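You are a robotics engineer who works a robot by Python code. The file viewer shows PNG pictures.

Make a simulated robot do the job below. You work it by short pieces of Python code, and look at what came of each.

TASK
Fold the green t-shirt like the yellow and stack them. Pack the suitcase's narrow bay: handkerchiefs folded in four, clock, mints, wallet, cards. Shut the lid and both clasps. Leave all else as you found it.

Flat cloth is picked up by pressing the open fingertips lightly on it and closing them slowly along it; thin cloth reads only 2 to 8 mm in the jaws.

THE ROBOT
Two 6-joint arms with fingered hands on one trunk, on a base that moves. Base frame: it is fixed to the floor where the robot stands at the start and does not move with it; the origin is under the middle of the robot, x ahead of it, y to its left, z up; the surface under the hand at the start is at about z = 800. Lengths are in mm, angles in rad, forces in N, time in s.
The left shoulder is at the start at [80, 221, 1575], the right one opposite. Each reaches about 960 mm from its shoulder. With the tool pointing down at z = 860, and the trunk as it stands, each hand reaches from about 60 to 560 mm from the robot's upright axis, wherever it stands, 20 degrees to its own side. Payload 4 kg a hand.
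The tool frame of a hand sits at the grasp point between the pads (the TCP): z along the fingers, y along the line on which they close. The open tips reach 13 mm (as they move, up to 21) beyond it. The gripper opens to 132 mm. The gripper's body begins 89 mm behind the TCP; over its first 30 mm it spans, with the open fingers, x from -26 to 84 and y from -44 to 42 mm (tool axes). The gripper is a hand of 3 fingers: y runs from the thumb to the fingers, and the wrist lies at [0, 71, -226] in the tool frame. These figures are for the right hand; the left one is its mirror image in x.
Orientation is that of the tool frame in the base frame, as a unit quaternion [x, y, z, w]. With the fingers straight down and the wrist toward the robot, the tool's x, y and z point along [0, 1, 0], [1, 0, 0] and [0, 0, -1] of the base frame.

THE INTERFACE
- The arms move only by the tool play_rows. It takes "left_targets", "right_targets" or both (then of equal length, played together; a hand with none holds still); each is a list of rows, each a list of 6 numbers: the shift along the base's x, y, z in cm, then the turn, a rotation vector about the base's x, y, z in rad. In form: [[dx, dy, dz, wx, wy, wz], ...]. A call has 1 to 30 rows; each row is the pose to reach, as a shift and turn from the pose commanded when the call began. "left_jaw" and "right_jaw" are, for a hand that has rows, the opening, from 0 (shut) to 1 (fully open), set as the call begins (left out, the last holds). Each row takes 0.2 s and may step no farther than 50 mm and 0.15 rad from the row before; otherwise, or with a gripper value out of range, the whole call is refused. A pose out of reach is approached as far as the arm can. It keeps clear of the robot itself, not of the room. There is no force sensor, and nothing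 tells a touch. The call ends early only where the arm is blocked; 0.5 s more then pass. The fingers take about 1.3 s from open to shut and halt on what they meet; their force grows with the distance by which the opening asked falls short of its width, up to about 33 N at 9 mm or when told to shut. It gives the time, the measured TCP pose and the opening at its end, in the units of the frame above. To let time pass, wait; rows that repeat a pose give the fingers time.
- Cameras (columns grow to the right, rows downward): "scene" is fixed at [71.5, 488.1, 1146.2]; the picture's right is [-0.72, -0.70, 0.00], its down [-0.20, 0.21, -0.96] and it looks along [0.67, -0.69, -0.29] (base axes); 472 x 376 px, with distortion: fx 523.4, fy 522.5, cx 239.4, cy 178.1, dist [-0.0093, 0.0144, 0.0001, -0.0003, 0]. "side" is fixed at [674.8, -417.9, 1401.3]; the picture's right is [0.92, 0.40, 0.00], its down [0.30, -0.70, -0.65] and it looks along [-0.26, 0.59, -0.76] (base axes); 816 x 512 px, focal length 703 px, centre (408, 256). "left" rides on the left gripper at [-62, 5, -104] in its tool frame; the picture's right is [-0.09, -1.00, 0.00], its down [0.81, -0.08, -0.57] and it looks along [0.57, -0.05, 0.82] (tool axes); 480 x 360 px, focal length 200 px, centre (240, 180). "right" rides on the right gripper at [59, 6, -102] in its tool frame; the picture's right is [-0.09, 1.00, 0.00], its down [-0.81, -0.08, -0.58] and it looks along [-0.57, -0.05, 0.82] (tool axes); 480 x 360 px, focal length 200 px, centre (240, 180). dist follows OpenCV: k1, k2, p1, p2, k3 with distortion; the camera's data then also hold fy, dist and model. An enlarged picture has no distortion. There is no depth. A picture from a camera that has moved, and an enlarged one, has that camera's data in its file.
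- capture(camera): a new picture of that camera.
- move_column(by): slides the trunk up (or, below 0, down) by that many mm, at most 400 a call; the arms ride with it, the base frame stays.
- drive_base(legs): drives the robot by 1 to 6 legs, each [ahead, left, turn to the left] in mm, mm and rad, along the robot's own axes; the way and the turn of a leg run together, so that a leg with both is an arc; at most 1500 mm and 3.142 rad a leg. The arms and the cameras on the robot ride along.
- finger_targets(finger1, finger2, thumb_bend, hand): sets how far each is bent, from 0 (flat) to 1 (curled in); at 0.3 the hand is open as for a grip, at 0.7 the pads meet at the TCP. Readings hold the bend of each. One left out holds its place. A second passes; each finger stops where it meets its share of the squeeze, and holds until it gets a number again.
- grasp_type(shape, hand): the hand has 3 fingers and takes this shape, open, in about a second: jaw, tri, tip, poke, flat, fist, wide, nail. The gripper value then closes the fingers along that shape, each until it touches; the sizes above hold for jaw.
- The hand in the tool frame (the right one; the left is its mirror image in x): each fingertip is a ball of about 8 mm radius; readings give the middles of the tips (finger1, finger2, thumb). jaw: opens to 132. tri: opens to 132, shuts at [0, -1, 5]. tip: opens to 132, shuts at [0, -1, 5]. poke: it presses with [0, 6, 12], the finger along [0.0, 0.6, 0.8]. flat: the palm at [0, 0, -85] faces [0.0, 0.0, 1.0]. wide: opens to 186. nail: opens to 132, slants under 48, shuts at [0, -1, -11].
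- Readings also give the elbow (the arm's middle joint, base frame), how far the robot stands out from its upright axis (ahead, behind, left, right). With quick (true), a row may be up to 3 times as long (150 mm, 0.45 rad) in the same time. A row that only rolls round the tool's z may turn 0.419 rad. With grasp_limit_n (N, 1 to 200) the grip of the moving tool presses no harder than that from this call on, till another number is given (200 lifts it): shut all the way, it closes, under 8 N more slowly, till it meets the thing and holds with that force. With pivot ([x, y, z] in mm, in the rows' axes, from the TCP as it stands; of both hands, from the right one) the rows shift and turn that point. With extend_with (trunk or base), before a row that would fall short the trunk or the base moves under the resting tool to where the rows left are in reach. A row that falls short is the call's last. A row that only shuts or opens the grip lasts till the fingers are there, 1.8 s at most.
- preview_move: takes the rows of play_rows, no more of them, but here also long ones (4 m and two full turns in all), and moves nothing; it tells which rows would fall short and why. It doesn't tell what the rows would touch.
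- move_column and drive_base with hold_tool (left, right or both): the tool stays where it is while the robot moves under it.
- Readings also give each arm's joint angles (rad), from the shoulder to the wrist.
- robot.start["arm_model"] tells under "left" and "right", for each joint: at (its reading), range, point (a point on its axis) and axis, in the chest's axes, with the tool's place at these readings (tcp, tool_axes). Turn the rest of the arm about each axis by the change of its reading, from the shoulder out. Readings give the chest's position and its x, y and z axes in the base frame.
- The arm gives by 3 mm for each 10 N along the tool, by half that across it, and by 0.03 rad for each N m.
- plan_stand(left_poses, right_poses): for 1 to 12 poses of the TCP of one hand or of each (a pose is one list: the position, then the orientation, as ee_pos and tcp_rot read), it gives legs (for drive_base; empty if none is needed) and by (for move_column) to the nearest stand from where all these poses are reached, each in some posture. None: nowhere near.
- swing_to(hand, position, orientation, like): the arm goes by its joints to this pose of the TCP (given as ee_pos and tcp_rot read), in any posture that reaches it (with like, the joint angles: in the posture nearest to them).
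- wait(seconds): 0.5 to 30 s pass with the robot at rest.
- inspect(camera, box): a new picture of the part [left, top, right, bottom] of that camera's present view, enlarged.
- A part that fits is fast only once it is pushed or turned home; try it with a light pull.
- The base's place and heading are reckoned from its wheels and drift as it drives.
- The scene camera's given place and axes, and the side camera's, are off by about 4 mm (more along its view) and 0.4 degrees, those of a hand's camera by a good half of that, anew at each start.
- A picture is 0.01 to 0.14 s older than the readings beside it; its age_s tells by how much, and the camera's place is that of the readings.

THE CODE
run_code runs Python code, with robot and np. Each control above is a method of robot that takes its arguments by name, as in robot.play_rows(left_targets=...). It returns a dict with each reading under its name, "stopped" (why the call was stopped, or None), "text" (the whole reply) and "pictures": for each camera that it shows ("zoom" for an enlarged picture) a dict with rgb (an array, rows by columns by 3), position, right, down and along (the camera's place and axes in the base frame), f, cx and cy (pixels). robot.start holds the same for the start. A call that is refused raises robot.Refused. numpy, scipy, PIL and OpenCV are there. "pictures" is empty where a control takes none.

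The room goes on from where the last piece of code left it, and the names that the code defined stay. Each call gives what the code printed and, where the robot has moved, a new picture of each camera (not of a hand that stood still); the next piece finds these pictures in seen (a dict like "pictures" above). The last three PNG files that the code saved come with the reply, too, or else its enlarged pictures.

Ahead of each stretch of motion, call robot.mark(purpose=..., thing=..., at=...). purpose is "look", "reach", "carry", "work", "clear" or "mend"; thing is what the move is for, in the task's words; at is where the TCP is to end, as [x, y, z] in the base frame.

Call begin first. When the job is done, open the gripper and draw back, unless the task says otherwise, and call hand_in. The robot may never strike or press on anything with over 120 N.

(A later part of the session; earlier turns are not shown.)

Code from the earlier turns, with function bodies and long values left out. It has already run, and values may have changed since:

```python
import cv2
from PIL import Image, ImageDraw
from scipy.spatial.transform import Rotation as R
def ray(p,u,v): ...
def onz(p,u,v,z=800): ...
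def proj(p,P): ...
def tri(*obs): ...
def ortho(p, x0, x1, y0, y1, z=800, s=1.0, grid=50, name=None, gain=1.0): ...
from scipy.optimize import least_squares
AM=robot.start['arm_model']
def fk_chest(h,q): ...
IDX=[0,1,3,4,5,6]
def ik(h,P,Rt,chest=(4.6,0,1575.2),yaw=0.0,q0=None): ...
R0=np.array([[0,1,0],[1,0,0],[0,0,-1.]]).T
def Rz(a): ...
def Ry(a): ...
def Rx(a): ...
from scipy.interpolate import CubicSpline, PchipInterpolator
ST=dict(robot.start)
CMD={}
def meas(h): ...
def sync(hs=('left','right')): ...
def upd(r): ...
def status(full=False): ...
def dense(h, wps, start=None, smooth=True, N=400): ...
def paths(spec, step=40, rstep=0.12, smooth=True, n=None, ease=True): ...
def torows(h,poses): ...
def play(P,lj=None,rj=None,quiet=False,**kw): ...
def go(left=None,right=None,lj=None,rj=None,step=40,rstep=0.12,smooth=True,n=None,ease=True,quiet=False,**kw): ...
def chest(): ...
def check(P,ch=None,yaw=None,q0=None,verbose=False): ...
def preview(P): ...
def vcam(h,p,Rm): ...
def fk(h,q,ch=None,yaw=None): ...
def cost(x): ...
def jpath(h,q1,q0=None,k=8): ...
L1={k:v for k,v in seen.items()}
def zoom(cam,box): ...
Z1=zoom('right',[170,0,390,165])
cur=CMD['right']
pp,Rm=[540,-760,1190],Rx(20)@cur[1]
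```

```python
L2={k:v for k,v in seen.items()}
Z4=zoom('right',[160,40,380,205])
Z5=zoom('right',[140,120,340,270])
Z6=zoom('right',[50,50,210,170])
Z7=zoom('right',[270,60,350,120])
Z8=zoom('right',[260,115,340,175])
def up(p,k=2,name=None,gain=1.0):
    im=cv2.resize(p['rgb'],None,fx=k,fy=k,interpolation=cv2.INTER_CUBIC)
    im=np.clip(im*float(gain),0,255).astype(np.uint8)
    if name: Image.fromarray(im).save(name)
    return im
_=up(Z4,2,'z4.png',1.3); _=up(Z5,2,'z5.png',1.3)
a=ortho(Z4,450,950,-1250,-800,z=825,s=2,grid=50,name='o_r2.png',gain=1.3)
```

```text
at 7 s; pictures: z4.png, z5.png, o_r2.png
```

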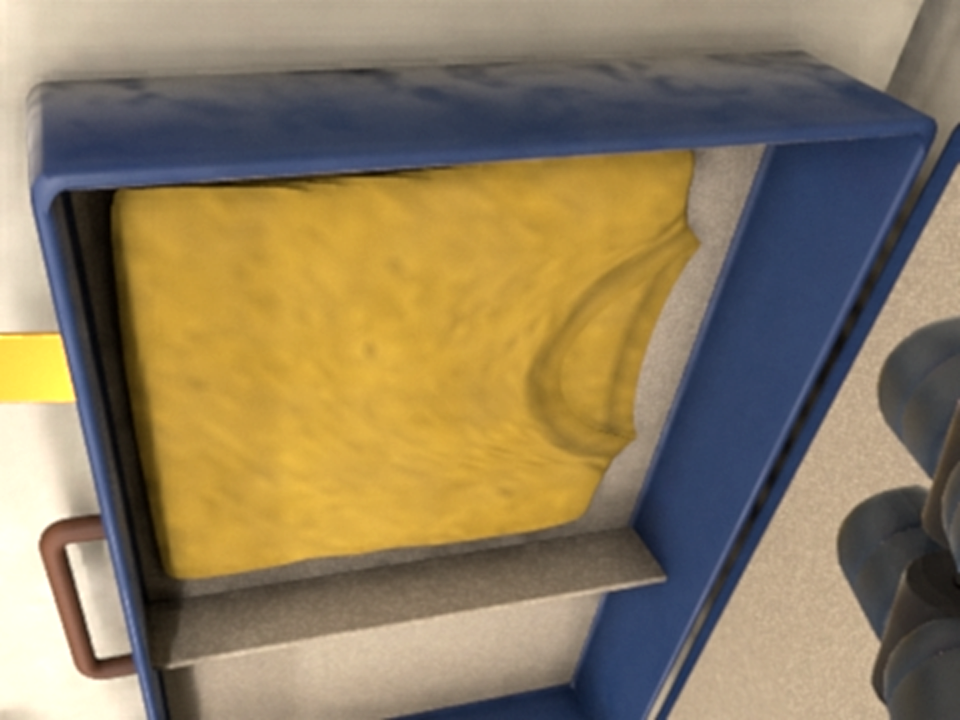

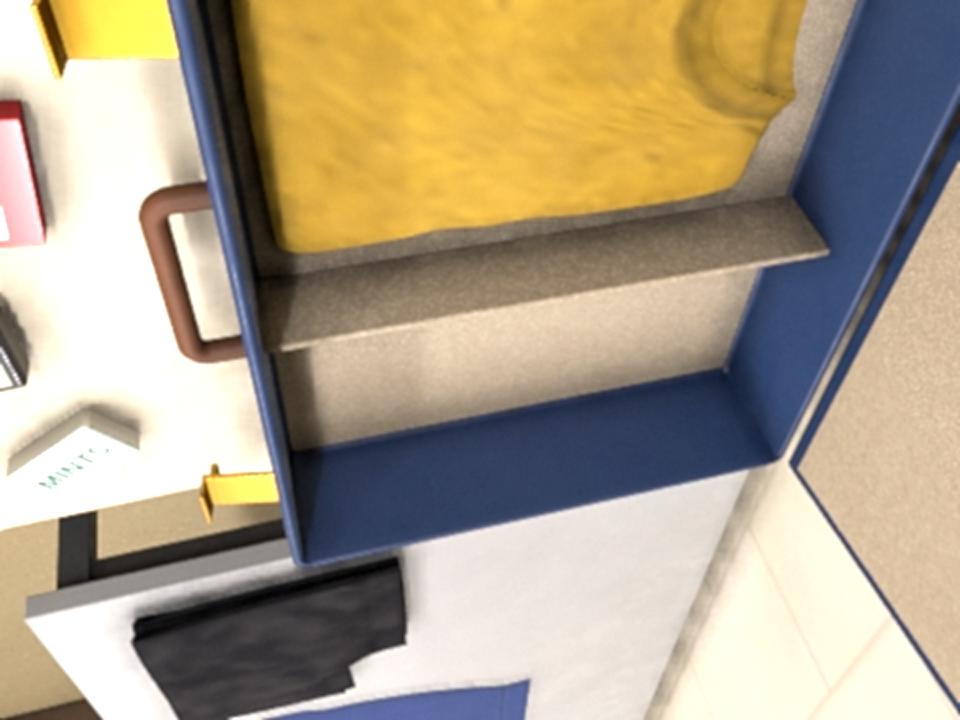

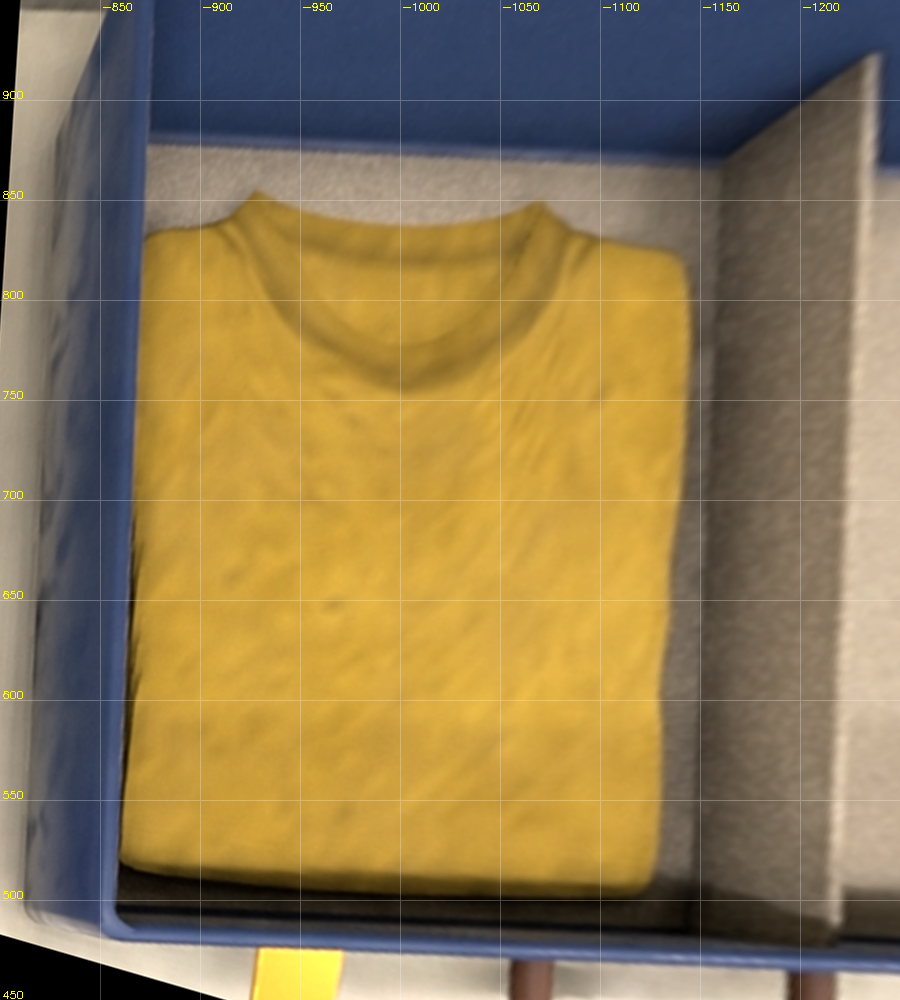

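```python
np.set_printoptions(precision=1)
for nm,a,b in [('rim far right',(283,304),(780,457)),('floor far right',(265,263),(725,369)),('rim near right',(80,331),(302,563)),('div top far',(326,205),(829,252)),('div top near',(82,229),(272,350)),('div floor far',(313,177),(791,195)),('collar r',(327,123),(794,97)),('lid corner',(289,306),(792,465))]:
    print(nm,tri((Z1,*a),(Z5,b[0]/2,b[1]/2)))
print(onz(Z4,35/2,85/2,800),onz(Z4,803/2,52/2,800))
for z in [890,900,910,920]: print(z,onz(Z4,36/2,185/2,z),onz(Z4,933/2,122/2,z), onz(Z5,302/2,563/2,z), onz(Z5,783/2,457/2,z))
ZS=zoom('scene',[330,0,472,175]); _=up(ZS,2,'zs.png',1.5)
a=ortho(seen['side'],200,950,-400,450,s=1.2,name='o_side.png',gain=1.3)
a=ortho(seen['scene'],200,1050,-900,400,s=0.8,grid=50,name='o_scene.png',gain=1.3)
```

```text
rim far right (array([  889.6, -1415.9,   898.1]), [0.6, 0.6])
floor far right (array([  860.9, -1370.6,   824.4]), [0.3, 0.3])
rim near right (array([  468.7, -1375.2,   906.2]), [2.6, 2.6])
div top far (array([  875.4, -1171.4,   877.3]), [0.6, 0.6])
div top near (array([  487.8, -1136.5,   892.5]), [0.0, 0.0])
div floor far (array([  874.9, -1168.1,   820. ]), [0.2, 0.2])
collar r (array([  853.1, -1075.1,   819.4]), [0.2, 0.2])
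lid corner (array([  875.1, -1375.8,   927.9]), [0.4, 0.4])
[ 493.1 -820.2  800. ] [ 903.2 -837.3  800. ]
890 [ 488.8 -829.1  890. ] [ 919.3 -845.   890. ] [  467.6 -1411.1   890. ] [  900.2 -1432.1   890. ]
900 [ 489.5 -825.3  900. ] [ 908.7 -840.7  900. ] [  468.9 -1392.    900. ] [  890.1 -1412.4   900. ]
910 [ 490.2 -821.5  910. ] [ 898.1 -836.5  910. ] [  470.2 -1372.9   910. ] [  880.1 -1392.8   910. ]
920 [ 491.  -817.6  920. ] [ 887.5 -832.2  920. ] [  471.4 -1353.7   920. ] [  870.  -1373.1   920. ]
at 7 s; pictures: zs.png, o_side.png, o_scene.png
```

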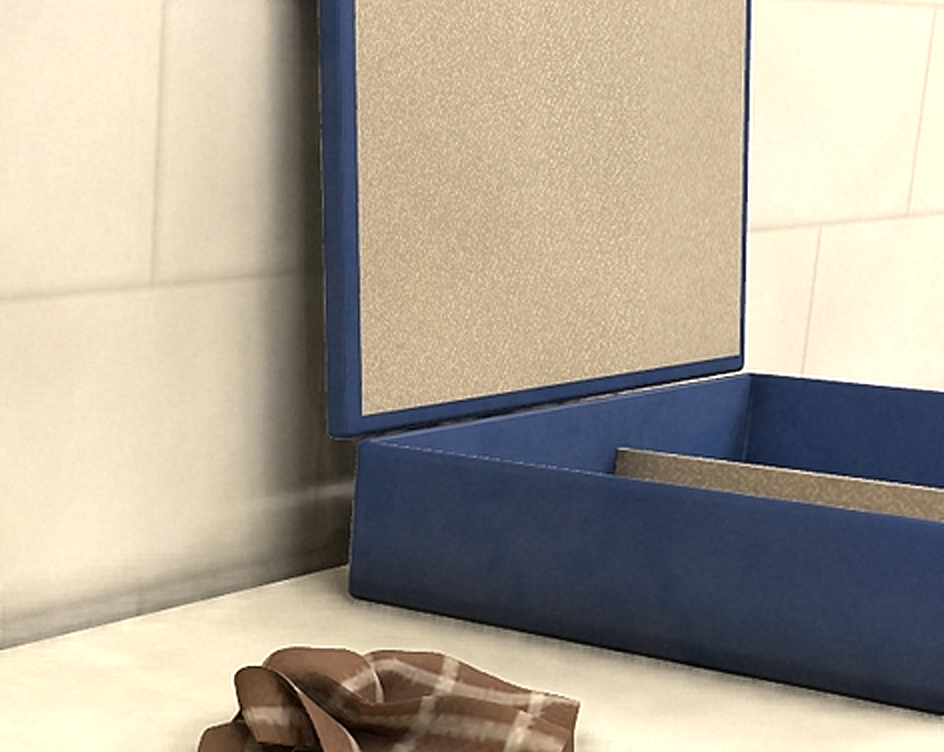

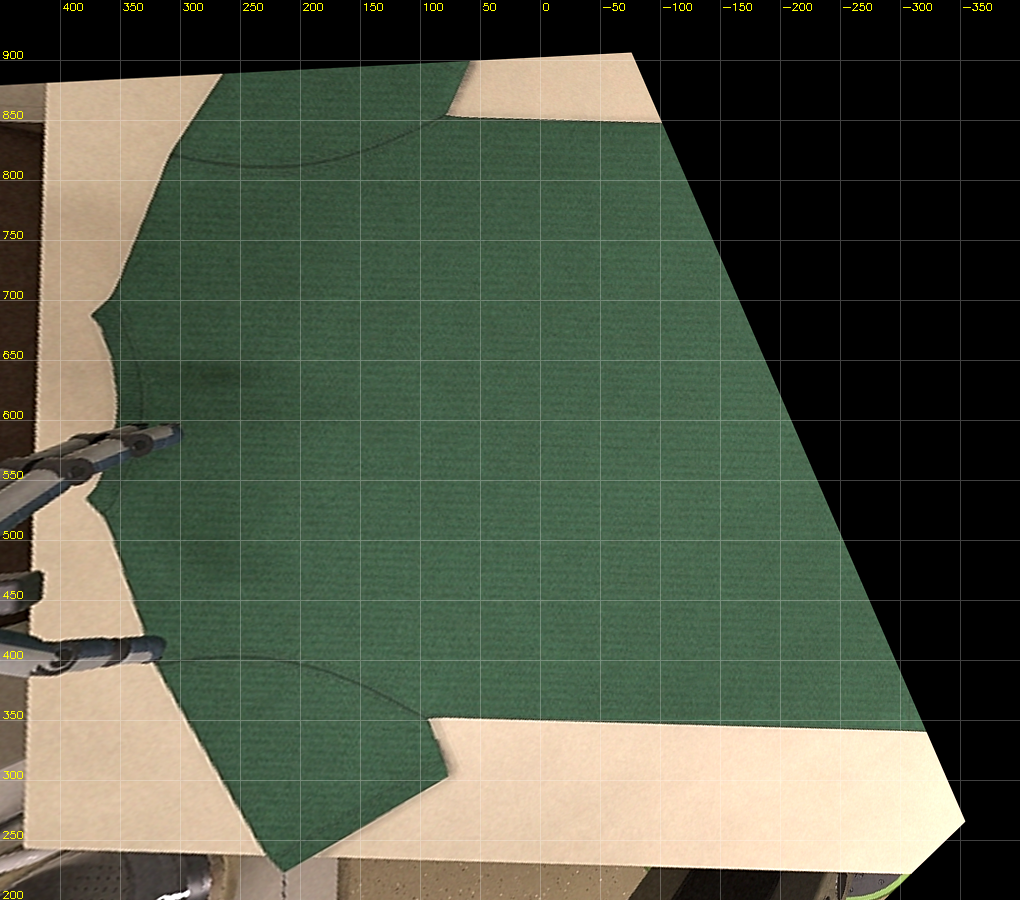

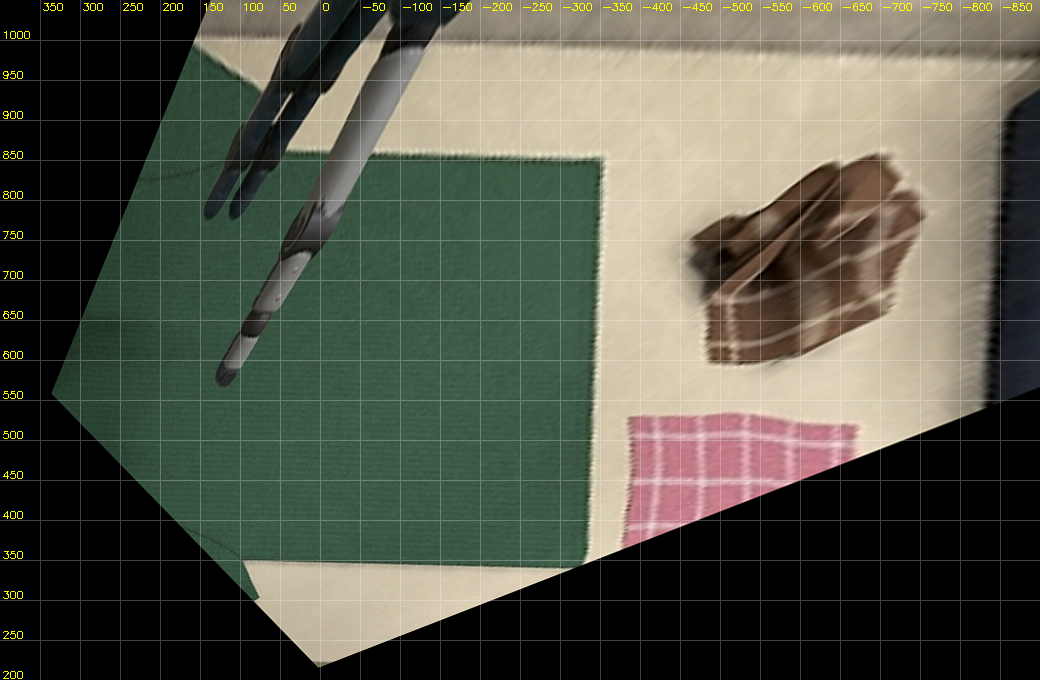

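```python
ZC=zoom('side',[0,0,400,512]) 
im=up(seen['side'],2,None,2.2)[:, :700]; Image.fromarray(im).save('col.png')
sd=seen['side']
for nm,(u,v) in dict(a=(150,275),b=(1,8),c=(113,318),d=(1,108),e=(80,356),f=(1,218),g=(47,393),h=(1,313)).items():
    print(nm,[onz(sd,u,v,z)[:2] for z in (400,600,800,1000)])
```

```text
a [array([-74.9, 128.8]), array([74.9, 19.6]), array([224.6, -89.6]), array([ 374.3, -198.8])]
b [array([-995. ,  717.3]), array([-661.5,  490.5]), array([-328. ,  263.8]), array([ 5.6, 37.1])]
c [array([-75. ,  24.7]), array([ 74.7, -63.7]), array([ 224.5, -152.1]), array([ 374.3, -240.5])]
d [array([-682.4,  392.8]), array([-411.3,  230.9]), array([-140.2,   69. ]), array([130.9, -93. ])]
e [array([-75.6, -59.4]), array([  74.3, -131. ]), array([ 224.2, -202.6]), array([ 374. , -274.2])]
f [array([-429.3,  130.2]), array([-208.8,   20.7]), array([ 11.8, -88.8]), array([ 232.3, -198.2])]
g [array([ -77.4, -135.6]), array([  72.8, -192. ]), array([ 223.1, -248.4]), array([ 373.3, -304.8])]
h [array([-261. ,  -44.4]), array([ -74.1, -119. ]), array([ 112.8, -193.6]), array([ 299.7, -268.2])]
at 7 s; pictures: col.png
```

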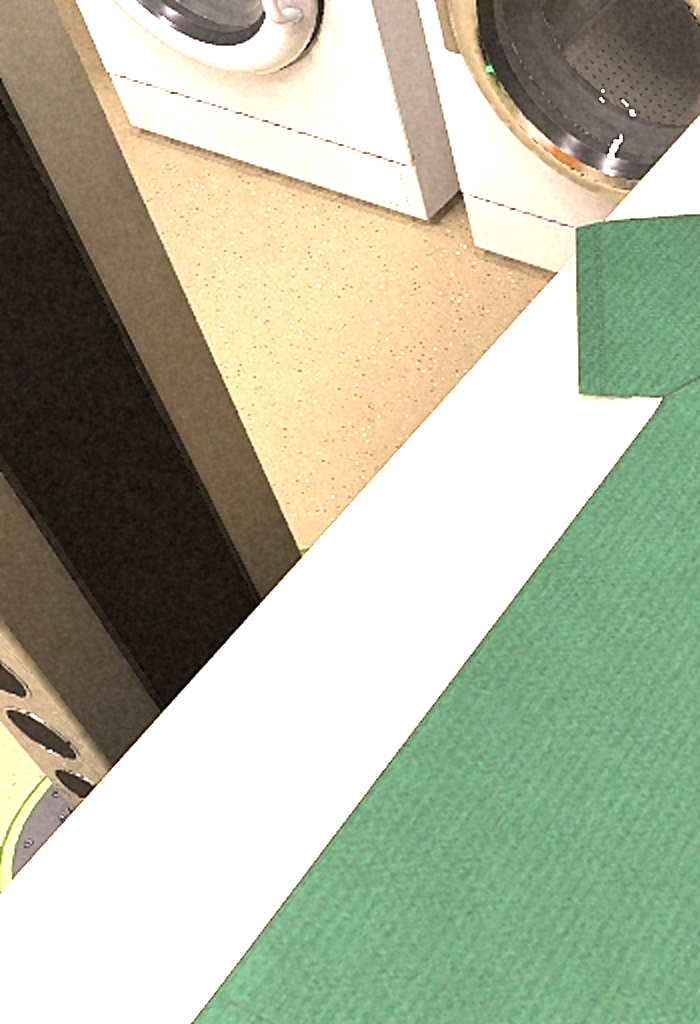

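```python
np.set_printoptions(precision=2)
TH=np.radians(-1.65)
EU=np.array([np.cos(TH),np.sin(TH),0]); EV=np.array([-np.sin(TH),np.cos(TH),0]); O=np.array([590.8,-330,0])
def sh(u,v,z): return O+u*EU+v*EV+[0,0,z]
def uv(p): d=np.array([p[0],p[1],0])-O; return np.array([d@EU,d@EV])
for nm,p in dict(armN=(351.7,93.3),cuffN=(304,76.7),tipN=(224,213),shN=(398,321),colN=(536,377.5),colF=(687.5,373),shF=(821,308),armF=(853,79)).items(): print(nm,uv(p))
def ikc(h,P,yaw,ch,tilt=np.eye(3),byaw=0.0):
    q=np.array(AM[h]['at'])
    for a in np.linspace(0,yaw,7): q,e=ik(h,P,tilt@Rz(a)@R0,ch,byaw,q)
    return q,e
for h,pts in [('left',[[287,185,820],[287,185,885],[460,180,990],[660,175,830]]),('right',[[375,-303,820],[375,-303,885],[450,-305,870],[505,-307,830]])]:
    for p in pts:
        for yaw in (-174,-180):
            q,e=ikc(h,p,yaw,(4.6,0,1400)); print(h,p,yaw,q,round(e,1),'elbow',fk(h,q,(4.6,0,1400),0)[2][3].round())
```

```text
armN [-251.19  416.24]
cuffN [-298.39  398.27]
tipN [-382.28  532.21]
shN [-211.46  645.18]
colN [-75.15 705.63]
colF [ 76.42 705.49]
shF [211.73 644.36]
armF [250.31 416.38]
left [287, 185, 820] -174 [-0.31 -0.66  0.    2.24 -0.32 -0.95 -2.63] 0.0 elbow [-110.  281. 1080.]
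left [287, 185, 820] -180 [-0.26 -0.67  0.    2.24 -0.21 -0.91 -2.81] 0.0 elbow [-115.  273. 1082.]
left [287, 185, 885] -174 [-0.31 -0.66  0.    2.43 -0.29 -1.13 -2.69] 0.0 elbow [-110.  281. 1081.]
left [287, 185, 885] -180 [-0.26 -0.67  0.    2.43 -0.19 -1.09 -2.85] 0.0 elbow [-115.  273. 1082.]
left [460, 180, 990] -174 [-0.15 -0.03  0.    2.3  -0.17 -1.59 -2.94] 0.0 elbow [ 107.  217. 1024.]
left [460, 180, 990] -180 [-0.15 -0.04  0.    2.3  -0.11 -1.57 -3.  ] 7.3 elbow [ 104.  217. 1024.]
left [660, 175, 830] -174 [-0.11  1.02  0.    0.03 -0.26 -0.66 -2.75] 75.4 elbow [ 418.  183. 1239.]
left [660, 175, 830] -180 [-0.09  1.02  0.    0.03 -0.12 -0.64 -2.97] 76.3 elbow [ 419.  189. 1239.]
right [375, -303, 820] -174 [ 0.38 -0.38  0.    2.08  0.34 -1.09  2.59] 0.0 elbow [ -15. -183. 1038.]
right [375, -303, 820] -180 [ 0.35 -0.39  0.    2.09  0.26 -1.05  2.74] 0.0 elbow [ -19. -184. 1038.]
right [375, -303, 885] -174 [ 0.38 -0.36  0.    2.25  0.32 -1.28  2.66] 0.0 elbow [  -7. -186. 1035.]
right [375, -303, 885] -180 [ 0.35 -0.36  0.    2.26  0.24 -1.24  2.79] 0.0 elbow [ -11. -187. 1036.]
right [450, -305, 870] -174 [ 0.3  -0.17  0.    2.05  0.27 -1.24  2.74] 0.0 elbow [  58. -214. 1024.]
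right [450, -305, 870] -180 [ 0.27 -0.17  0.    2.06  0.19 -1.22  2.86] 0.0 elbow [  55. -214. 1024.]
right [505, -307, 830] -174 [ 0.26 -0.04  0.    1.81  0.26 -1.12  2.74] 0.0 elbow [ 103. -227. 1024.]
right [505, -307, 830] -180 [ 0.24 -0.05  0.    1.82  0.17 -1.1   2.88] 0.0 elbow [ 101. -226. 1024.]
at 7 s; pictures: none, as the robot has not moved
```

```python
def ik(h,P,Rt,chest=(4.6,0,1575.2),yaw=0.0,q0=None):
    m=AM[h]; Rc=R.from_euler('z',yaw).as_matrix()
    Pc=Rc.T@(np.array(P,float)-np.array(chest,float)); Rtc=Rc.T@Rt
    lo=np.array([m['range'][i][0] for i in IDX]); hi=np.array([m['range'][i][1] for i in IDX]); lo[2]=0.3
    q0=np.array(m['at'] if q0 is None else q0,float)
    def f(x):
        q=np.zeros(7); q[IDX]=x; p,Rr,_=fk_chest(h,q)
        return np.r_[(p-Pc),200*R.from_matrix(Rr@Rtc.T).as_rotvec()]
    s=least_squares(f,np.clip(q0[IDX],lo+1e-4,hi-1e-4),bounds=(lo,hi),max_nfev=60)
    q=np.zeros(7); q[IDX]=s.x
    return q,float(np.linalg.norm(s.fun))
for p in [[287,185,820],[287,185,885],[460,180,990],[660,175,830],[700,175,830]]:
    print(p,ikc('left',p,-174,(4.6,0,1455)))
qL,e=ikc('left',[280,185,1005],-174,(4.6,0,1575)); print(qL,e)
qR,e=ikc('right',[375,-303,1005],-178,(4.6,0,1575)); print(qR,e)
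WL=jpath('left',qL,k=12); WR=jpath('right',qR,k=12)
for a,b in zip(WL,WR): print(a[0].round(),a[1][:,2],b[0].round(),b[1][:,2])
P=paths({'left':WL,'right':WR},step=45,rstep=0.135); check(P); preview(P)
```

```text
[287, 185, 820] (array([-0.31, -0.63,  0.  ,  2.06, -0.36, -0.81, -2.56]), 1.5074079108615566e-11)
[287, 185, 885] (array([-0.31, -0.66,  0.  ,  2.27, -0.32, -0.98, -2.64]), 6.148592013199138e-12)
[460, 180, 990] (array([-0.15, -0.11,  0.  ,  2.2 , -0.17, -1.41, -2.91]), 2.6606326481162543e-13)
[660, 175, 830] (array([-0.1 ,  0.38,  0.  ,  1.11, -0.18, -0.81, -2.85]), 4.406650881825324e-13)
[700, 175, 830] (array([-0.1 ,  0.52,  0.  ,  0.87, -0.2 , -0.72, -2.84]), 1.953382561464455e-13)
[-0.32 -0.68  0.    2.28 -0.33 -0.97 -2.61] 5.9882458398604125e-12
[ 0.36 -0.38  0.    2.11  0.28 -1.09  2.7 ] 6.403746502195137e-13
[519. 188. 888.] [ 0.1  -0.12 -0.99] [ 559. -753. 1166.] [ 0.34 -0.38 -0.86]
[507. 165. 880.] [ 0.15 -0.23 -0.96] [ 572. -739. 1143.] [ 0.38 -0.52 -0.76]
[490. 145. 877.] [ 0.17 -0.34 -0.93] [ 574. -720. 1123.] [ 0.38 -0.64 -0.67]
[467. 128. 879.] [ 0.16 -0.42 -0.89] [ 566. -695. 1105.] [ 0.34 -0.72 -0.6 ]
[439. 116. 884.] [ 0.11 -0.48 -0.87] [ 550. -665. 1087.] [ 0.26 -0.78 -0.57]
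[409. 110. 891.] [ 0.05 -0.51 -0.86] [ 527. -629. 1067.] [ 0.17 -0.8  -0.57]
[379. 110. 901.] [-0.01 -0.5  -0.87] [ 500. -587. 1047.] [ 0.07 -0.78 -0.62]
[350. 116. 914.] [-0.07 -0.45 -0.89] [ 471. -539. 1027.] [-0.01 -0.71 -0.7 ]
[324. 128. 929.] [-0.11 -0.37 -0.92] [ 443. -486. 1010.] [-0.06 -0.6  -0.8 ]
[303. 144. 949.] [-0.11 -0.26 -0.96] [ 417. -428.  998.] [-0.08 -0.43 -0.9 ]
[289. 163. 974.] [-0.07 -0.13 -0.99] [ 394. -367.  996.] [-0.06 -0.23 -0.97]
[ 280.  183. 1005.] [ 0.  0. -1.] [ 375. -305. 1005.] [ 0. -0. -1.]
left rows 27 max err 0.0 max dq 0.11 q end [-0.32 -0.68  0.    2.28 -0.33 -0.97 -2.61]
right rows 27 max err 0.0 max dq 0.15 q end [ 0.36 -0.38  0.    2.11  0.28 -1.09  2.7 ]
right hand would fall short: row 27 (row 27: joint 5 at its end (1 is at the shoulder); short by 10.0 mm and 4.416 rad; another posture of the arm reaches the last pose; with extend_with the robot looks for a place from which the rows are in reach)
left fingertips at the last pose, as now bent (base frame): [[204.0, 187.0, 1001.0], [207.0, 163.0, 1001.0], [353.0, 191.0, 1002.0]]
right fingertips at the last pose, as now bent (base frame): [[300.0, -320.0, 1001.0], [300.0, -296.0, 1001.0], [449.0, -303.0, 1002.0]]
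at 7 s; pictures: scene, side
```

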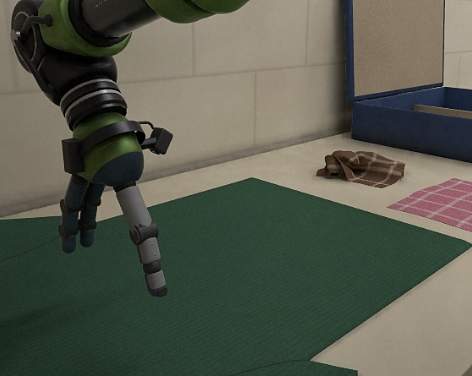

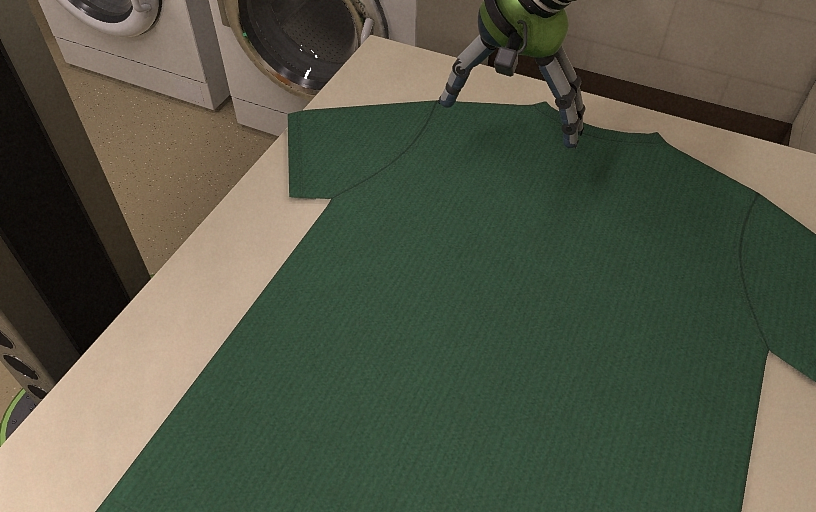

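```python
def torows(h,poses):
    p0,Rc=CMD[h]; rows=[]; prev=np.zeros(3)
    for p,Rm in poses:
        w=R.from_matrix(Rm@Rc.T).as_rotvec(); a=np.linalg.norm(w)
        if a>1.5:
            w2=w*(a-2*np.pi)/a
            if np.linalg.norm(w2-prev)<np.linalg.norm(w-prev): w=w2
        prev=w
        rows.append([float(x) for x in np.r_[(p-p0)/10,w]])
    return rows
def Y(yaw,tilt=0,roll=0): return Rx(roll)@Ry(-tilt)@Rz(yaw)@R0
WL=[([470,208,915],Y(-44,8)),([405,200,940],Y(-88,5)),([340,192,970],Y(-132,2)),([280,185,1005],Y(-174))]
WR=[([500,-645,1145],Y(-38,18,-5)),([458,-530,1098],Y(-85,13,-3)),([416,-416,1051],Y(-132,6,0)),([375,-303,1005],Y(-178))]
P=paths({'left':WL,'right':WR},step=45,rstep=0.135); check(P); preview(P)
rw=np.array(torows('right',P['right'])); print(np.linalg.norm(np.diff(rw[:,3:],axis=0),axis=1).max())
```

```text
left rows 26 max err 3.4 max dq 0.15 q end [-0.31 -0.68  0.    2.28 -0.32 -0.96 -2.63]
right rows 26 max err 119.8 max dq 1.46 q end [ 0.35 -0.39  0.    2.11  0.28 -1.09  2.71]
left hand would fall short: row 2, 3, 4 (row 2: joint 5 at its end (1 is at the shoulder); short by 10.0 mm and 0.122 rad; another posture of the arm reaches the last pose; with extend_with the robot looks for a place from which the rows are in reach)
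right hand would fall short: row 2, 3, 4, 5, 6, 7, 8, 9, 10, 11, 12, 13, 14, 15, 16, 17, 18, 19, 20, 21, 22, 23, 24, 25, 26 (row 2: joint 5 at its end (1 is at the shoulder); short by 5.0 mm and 0.017 rad; another posture of the arm reaches the last pose; with extend_with the robot looks for a place from which the rows are in reach)
left fingertips at the last pose, as now bent (base frame): [[204.0, 189.0, 1001.0], [206.0, 165.0, 1001.0], [353.0, 193.0, 1002.0]]
right fingertips at the last pose, as now bent (base frame): [[300.0, -317.0, 1001.0], [299.0, -294.0, 1001.0], [449.0, -300.0, 1002.0]]
0.13522355603919406
at 7 s; pictures: scene, side
```

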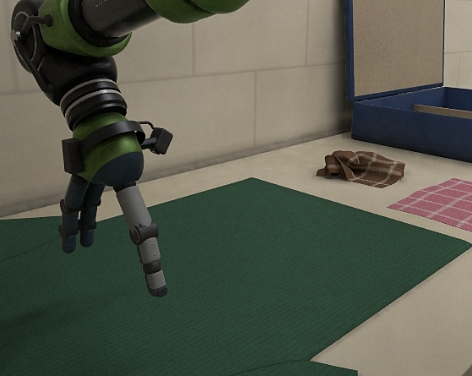

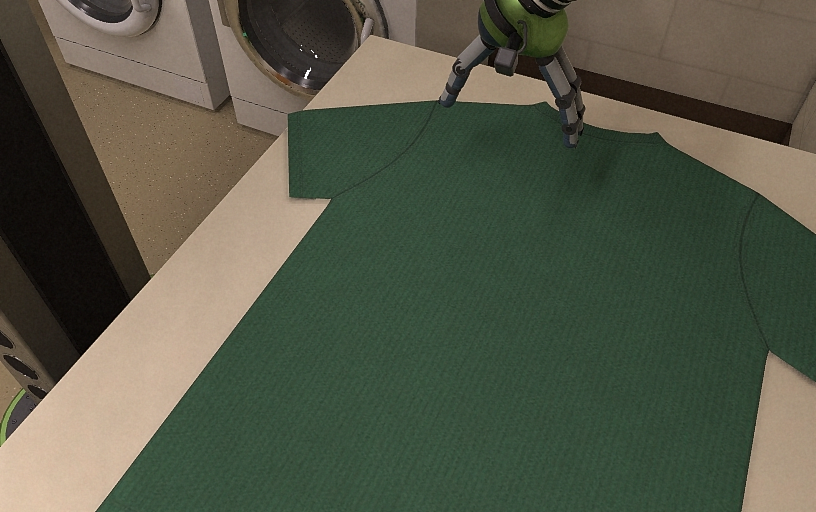

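```python
def transit(h,qg,via=(),k=14,q0=None,ch=None,yaw=None,Pg=None,Rg=None,p0=None):
    q0=np.array(ST[h+'_joint angles']) if q0 is None else np.array(q0)
    pa,Ra,_=fk(h,q0,ch,yaw); pb,Rb,_=fk(h,qg,ch,yaw)
    if p0 is None: p0=CMD[h][0]
    pts=np.array([p0]+[np.array(v,float) for v in via]+[pb if Pg is None else np.array(Pg,float)])
    t=np.r_[0,np.cumsum(np.linalg.norm(np.diff(pts,axis=0),axis=1)+1e-6)]; t/=t[-1]
    fp=PchipInterpolator(t,pts)
    m=AM[h]; I3=[0,1,3]; lo=np.array([m['range'][i][0] for i in I3])+.02; hi=np.array([m['range'][i][1] for i in I3])-.02; lo[2]=.3
    W=[]; q=q0.copy(); worst=0
    for s in np.linspace(0,1,k+1)[1:]:
        q=q.copy(); q[4:]=q0[4:]+(qg[4:]-q0[4:])*s; tg=fp(s)
        def f(x):
            qq=q.copy(); qq[I3]=x; return fk(h,qq,ch,yaw)[0]-tg
        r=least_squares(f,np.clip(q[I3],lo+1e-3,hi-1e-3),bounds=(lo,hi)); q[I3]=r.x; worst=max(worst,np.linalg.norm(r.fun))
        W.append(fk(h,q,ch,yaw)[:2])
    if Pg is not None: W[-1]=(np.array(Pg,float),W[-1][1])
    if Rg is not None: W[-1]=(W[-1][0],Rg)
    if worst>2: print('transit',h,'off line by',round(worst))
    return W
WL=transit('left',qL,Pg=[280,185,1005],Rg=Y(-174)); WR=transit('right',qR,Pg=[375,-303,1005],Rg=Y(-178))
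for a,b in zip(WL,WR): print(a[0].round(),a[1][:,2],b[0].round(),b[1][:,2])
P=paths({'left':WL,'right':WR},step=45,rstep=0.135); check(P); preview(P)
```

```text
[507. 212. 906.] [ 0.22 -0.09 -0.97] [ 528. -727. 1177.] [ 0.44 -0.47 -0.76]
[490. 210. 914.] [ 0.32 -0.18 -0.93] [ 516. -695. 1164.] [ 0.49 -0.59 -0.64]
[472. 208. 922.] [ 0.37 -0.26 -0.89] [ 505. -662. 1150.] [ 0.49 -0.67 -0.55]
[455. 206. 929.] [ 0.39 -0.33 -0.86] [ 493. -629. 1137.] [ 0.47 -0.74 -0.49]
[437. 204. 937.] [ 0.38 -0.39 -0.84] [ 481. -597. 1124.] [ 0.42 -0.78 -0.46]
[420. 202. 944.] [ 0.35 -0.43 -0.83] [ 469. -564. 1111.] [ 0.36 -0.81 -0.46]
[402. 200. 952.] [ 0.31 -0.46 -0.83] [ 457. -532. 1098.] [ 0.3  -0.82 -0.49]
[385. 198. 959.] [ 0.25 -0.47 -0.85] [ 446. -499. 1084.] [ 0.23 -0.8  -0.55]
[367. 195. 967.] [ 0.18 -0.46 -0.87] [ 434. -466. 1071.] [ 0.17 -0.76 -0.63]
[350. 193. 975.] [ 0.12 -0.41 -0.9 ] [ 422. -434. 1058.] [ 0.11 -0.68 -0.73]
[332. 191. 982.] [ 0.06 -0.34 -0.94] [ 410. -401. 1045.] [ 0.06 -0.56 -0.83]
[315. 189. 990.] [ 0.01 -0.25 -0.97] [ 399. -368. 1031.] [ 0.02 -0.4  -0.91]
[297. 187. 997.] [-0.01 -0.13 -0.99] [ 387. -336. 1018.] [-0.   -0.21 -0.98]
[ 280.  185. 1005.] [ 0.  0. -1.] [ 375. -303. 1005.] [ 0.  0. -1.]
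left rows 29 max err 0.0 max dq 0.15 q end [-0.31 -0.68  0.    2.28 -0.32 -0.96 -2.63]
right rows 29 max err 0.0 max dq 0.20 q end [ 0.35 -0.39  0.    2.11  0.28 -1.09  2.71]
every row is in reach
left fingertips at the last pose, as now bent (base frame): [[204.0, 189.0, 1001.0], [206.0, 165.0, 1001.0], [353.0, 193.0, 1002.0]]
right fingertips at the last pose, as now bent (base frame): [[300.0, -317.0, 1001.0], [299.0, -294.0, 1001.0], [449.0, -300.0, 1002.0]]
at 7 s; pictures: scene, side
```

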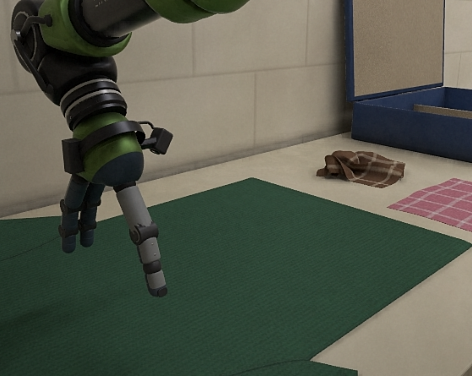

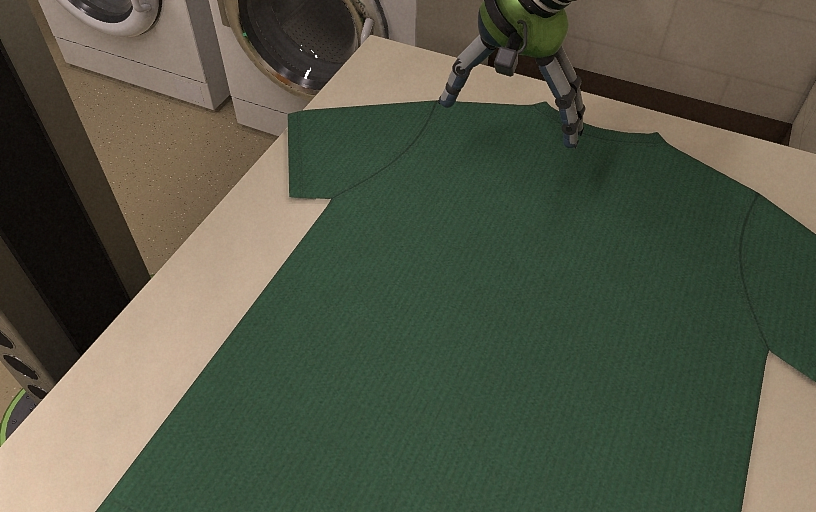

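```python
def cap(c): return robot.capture(camera=c)['pictures'][c]
def column(by,**kw):
    b={h:meas(h)[0] for h in CMD}; c0=ST['chest position'][2]
    r=upd(robot.move_column(by=by,**kw))
    hold=kw.get('hold_tool')
    for h in CMD:
        if hold not in (h,'both'): CMD[h]=(CMD[h][0]+[0,0,ST['chest position'][2]-c0],CMD[h][1])
    status(); return r
robot.mark(purpose='reach',thing='green t-shirt, near sleeve and hem corner',at=[375,-303,885])
r=play(P,lj=0.36,rj=0.36)
H1={c:cap(c) for c in ('left','right')}
r=column(-120); status(True)
```

```text
t=14.4 base=[3.0, 2.5, 0.0] chest=[0.5, 0.1, 1575.2] stopped=None
 left p=[ 279.3  184.8 1005.9] d=[-0.7 -0.2  0.9] dR=0.007 w=47.2 q=[-0.32 -0.68  0.    2.28 -0.32 -0.98 -2.62]
 right p=[ 373.9 -303.2 1006.1] d=[-1.1 -0.2  1.1] dR=0.003 w=47.2 q=[ 0.36 -0.38  0.    2.12  0.28 -1.09  2.7 ]
t=16.6 base=[3.0, 2.5, 0.0] chest=[0.4, 0.1, 1455.8] stopped=None
 left p=[279.3 185.1 886.7] d=[-0.7  0.1  1.1] dR=0.007 w=47.2 q=[-0.32 -0.68  0.    2.28 -0.32 -0.98 -2.62]
 right p=[ 374.1 -303.3  886.3] d=[-0.9 -0.3  0.7] dR=0.003 w=47.2 q=[ 0.36 -0.38  0.    2.12  0.28 -1.09  2.7 ]
t=16.6 base=[3.0, 2.5, 0.0] chest=[0.4, 0.1, 1455.8] stopped=None
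 left p=[279.3 185.1 886.7] d=[-0.7  0.1  1.1] dR=0.007 w=47.2 q=[-0.32 -0.68  0.    2.28 -0.32 -0.98 -2.62]
   tips=[[-12.3, 31.7, 4.8], [11.8, 31.4, 4.8], [-0.7, -33.7, 4.3]] bend=[0.56, 0.56, 0.56]
 right p=[ 374.1 -303.3  886.3] d=[-0.9 -0.3  0.7] dR=0.003 w=47.2 q=[ 0.36 -0.38  0.    2.12  0.28 -1.09  2.7 ]
   tips=[[11.8, 32.1, 5.0], [-11.9, 32.1, 5.6], [-0.7, -33.7, 3.7]] bend=[0.56, 0.56, 0.55]
at 17 s; pictures: scene, right, left, side
```

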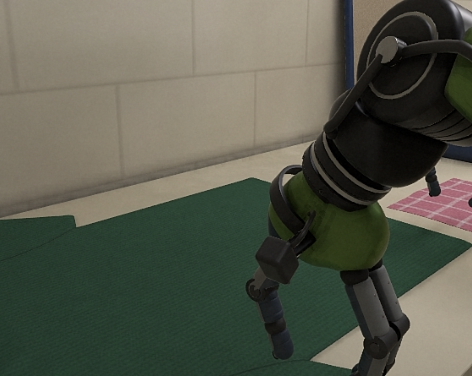

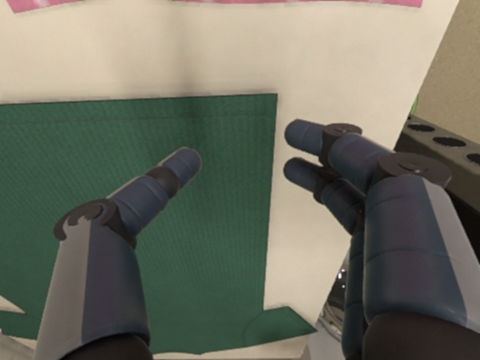

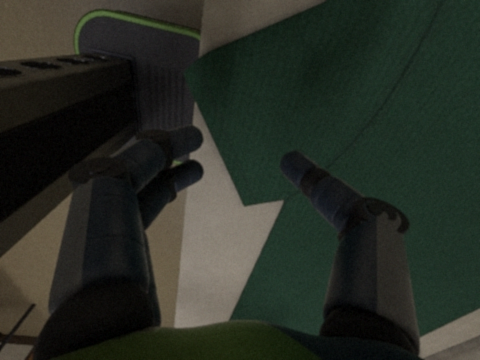

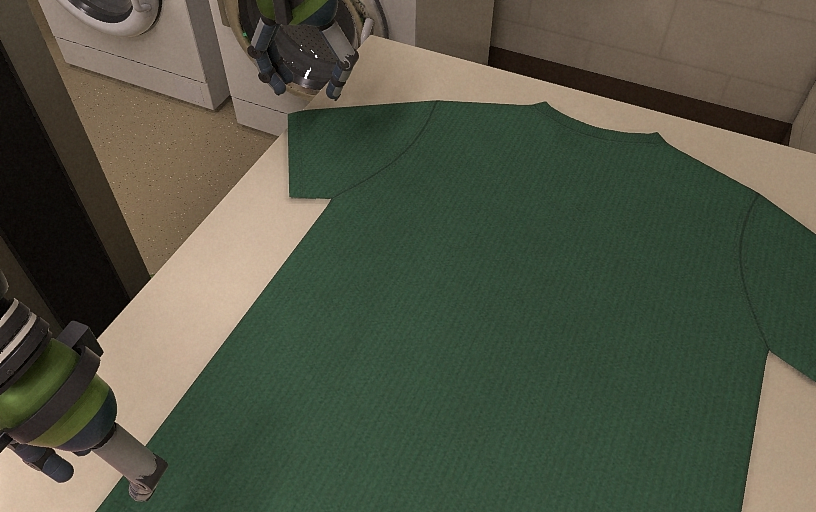

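```python
H2=dict(seen)
np.set_printoptions(precision=1)
print('armpit',tri((H2['left'],283.5,200.5),(H2['side'],330.5,199)), onz(H2['left'],283.5,200.5,801), onz(H2['right'],264,310,801))
print('cuff',tri((H2['left'],245,206),(H2['side'],290,197)), onz(H2['left'],245,206,801))
print('tip',tri((H2['left'],184,74),(H2['side'],288.5,114)), onz(H2['left'],184,74,801))
print('hem',onz(H2['right'],277.5,93,801))
a=ortho(H2['right'],250,600,-450,-100,z=801,s=1.4,grid=25); b=ortho(H1['right'],250,600,-450,-100,z=801,s=1.4,grid=25)
Image.fromarray(np.hstack([a,b])).save('a.png')
a=ortho(H2['left'],180,530,20,370,z=801,s=1.4,grid=25,gain=2); b=ortho(H1['left'],180,530,20,370,z=801,s=1.4,grid=25,gain=2)
Image.fromarray(np.hstack([a,b])).save('b.png')
Image.fromarray(np.hstack([up(H1['left'],1,None,2),up(H1['right'],1)])).save('c.png')
```

```text
armpit (array([351.8,  94.2, 798.9]), [0.9, 0.9]) [351.7  96.4 801. ] [350.5  91.5 801. ]
cuff (array([306.2,  76.4, 800.3]), [0.8, 0.8]) [306.7  77.6 801. ]
tip (array([224.4, 213.7, 799.7]), [0.4, 0.4]) [224.3 213.8 801. ]
hem [ 342.3 -318.9  801. ]
at 17 s; pictures: a.png, b.png, c.png
```

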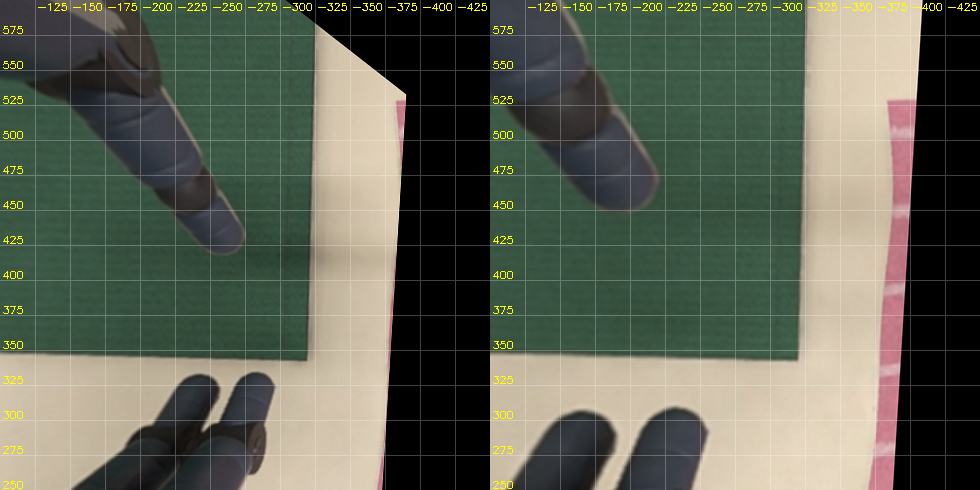

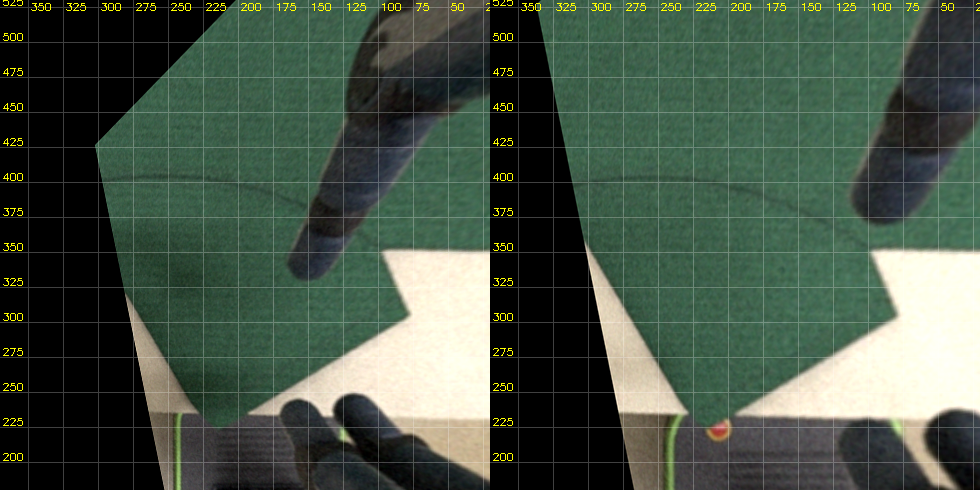

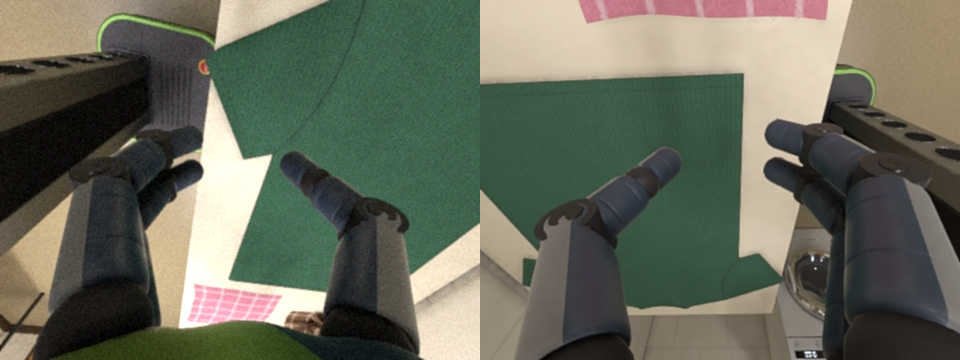

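```python
np.set_printoptions(precision=2)
robot.mark(purpose='reach',thing='green t-shirt, near sleeve and hem corner',at=[379,-299,812])
def line(h,zs,xy=None,Rm=None):
    p,Rc=CMD[h]; xy=p[:2] if xy is None else xy
    return [(np.array([xy[0],xy[1],z],float),Rc if Rm is None else Rm) for z in zs]
zs=[865,840,824,817,813,812]
P={'left':line('left',zs,(282,185)),'right':line('right',zs,(379,-299))}
r=play(P,quiet=True); status(True)
```

```text
t=18.0 base=[3.0, 2.5, 0.0] chest=[-1.0, 0.5, 1456.2] stopped=None
 left p=[280.9 185.5 815.8] d=[-1.1  0.5  3.8] dR=0.007 w=47.9 q=[-0.31 -0.64  0.    2.05 -0.37 -0.8  -2.55]
   tips=[[-12.3, 31.7, 4.8], [11.8, 31.4, 4.8], [-0.7, -33.7, 4.3]] bend=[0.56, 0.55, 0.56]
 right p=[ 377.7 -299.   815.8] d=[-1.3  0.   3.8] dR=0.004 w=47.9 q=[ 0.34 -0.37  0.    1.9   0.3  -0.89  2.65]
   tips=[[11.8, 32.1, 5.0], [-11.9, 32.1, 5.6], [-0.7, -33.7, 3.7]] bend=[0.56, 0.56, 0.55]
at 18 s; pictures: scene, right, left, side
```

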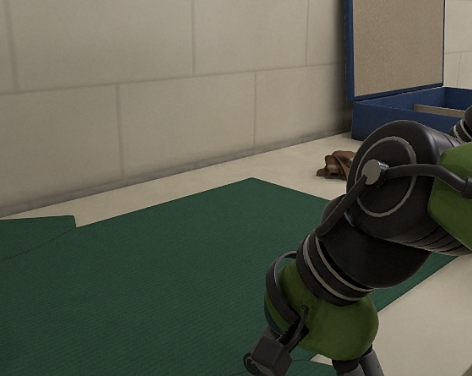

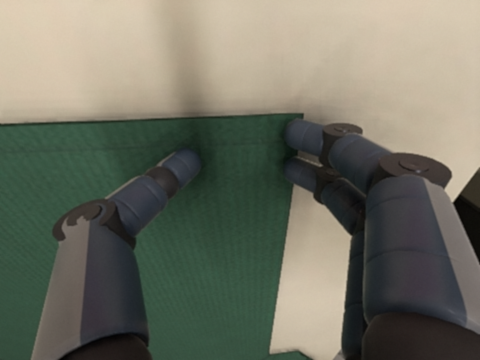

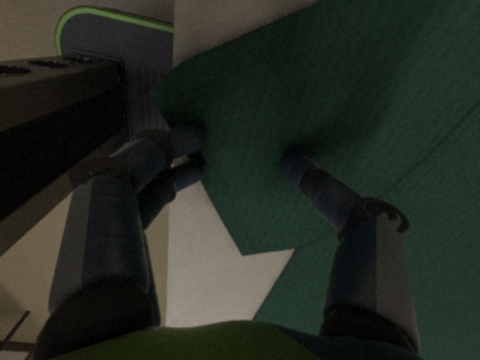

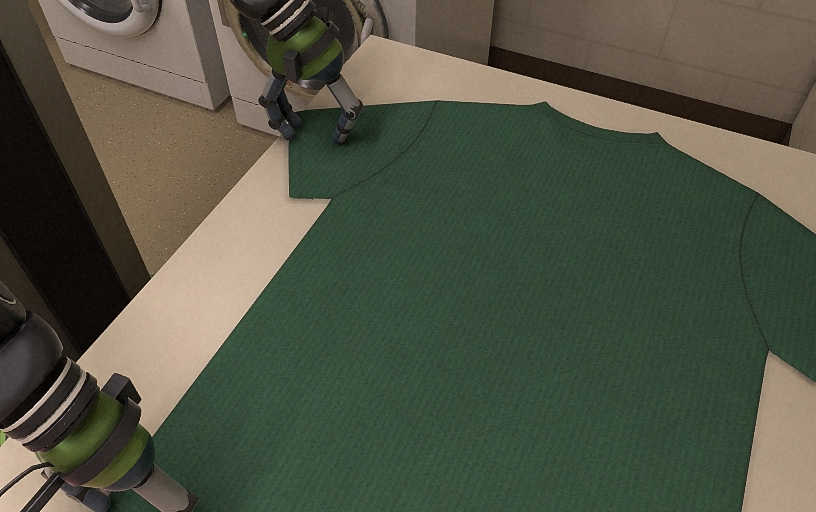

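```python
robot.mark(purpose='work',thing='green t-shirt: pinch the near side',at=[399,-299,812])
def shift(h,ds,Rm=None):
    p,Rc=CMD[h]; return [(p+np.array(d,float),Rc if Rm is None else Rm) for d in ds]
ds=[[5,0,0],[10,0,0],[15,0,0],[20,0,0],[20,0,0]]
r=play({'left':shift('left',ds),'right':shift('right',ds)},lj=0,rj=0,grasp_limit_n=7,quiet=True); status(True)
print(r['text'])
```

```text
t=19.6 base=[3.0, 2.5, 0.0] chest=[-0.8, 0.4, 1455.9] stopped=None
 left p=[301.5 185.  815.6] d=[-0.5  0.   3.6] dR=0.005 w=14.0 q=[-0.27 -0.59  0.    2.03 -0.33 -0.81 -2.61]
   tips=[[-11.8, 14.5, 4.8], [12.4, 16.6, 5.3], [0.4, -12.9, 4.2]] bend=[0.66, 0.65, 0.67]
 right p=[ 398.4 -299.5  815.9] d=[-0.6 -0.5  3.9] dR=0.006 w=14.0 q=[ 0.31 -0.32  0.    1.86  0.28 -0.89  2.69]
   tips=[[12.3, 15.7, 4.7], [-11.6, 14.7, 5.1], [0.5, -15.2, 3.7]] bend=[0.65, 0.66, 0.66]
time: 19.6
left_ee_pos: [301.5, 185.0, 815.6]
left_tcp_rot: [0.744, -0.668, 0.0, 0.002]
left_width: 14.0
left_shape: jaw
left_bend: [0.66, 0.65, 0.67]
left_fingertips: [[-11.8, 14.5, 4.8], [12.4, 16.6, 5.3], [0.4, -12.9, 4.2]]
left_joint angles: [-0.274, -0.586, 0.0, 2.03, -0.332, -0.812, -2.608]
left_elbow: [-89.0, 269.0, 1123.0]
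right_ee_pos: [398.4, -299.5, 815.9]
right_tcp_rot: [0.719, -0.695, 0.003, -0.001]
right_width: 14.0
right_shape: jaw
right_bend: [0.65, 0.66, 0.66]
right_fingertips: [[12.3, 15.7, 4.7], [-11.6, 14.7, 5.1], [0.5, -15.2, 3.7]]
right_joint angles: [0.314, -0.318, 0.0, 1.862, 0.284, -0.89, 2.688]
right_elbow: [3.0, -196.0, 1088.0]
left joints allow a turn about the tool's z of: [0.175, -1.745]
right joints allow a turn about the tool's z of: [0.175, -1.745]
trunk travel left (down, up): [-708.0, 132.0]
robot x, y, heading: [3.0, 2.5, 0.0]
stands out: [460.0, 290.0, 330.0, 390.0]
chest position: [-0.8, 0.4, 1455.9]
chest axes: [[1.0, 0.0, 0.0006], [0.0, 1.0, -0.0003], [-0.0006, 0.0003, 1.0]]
at 20 s; pictures: scene, right, left, side
```

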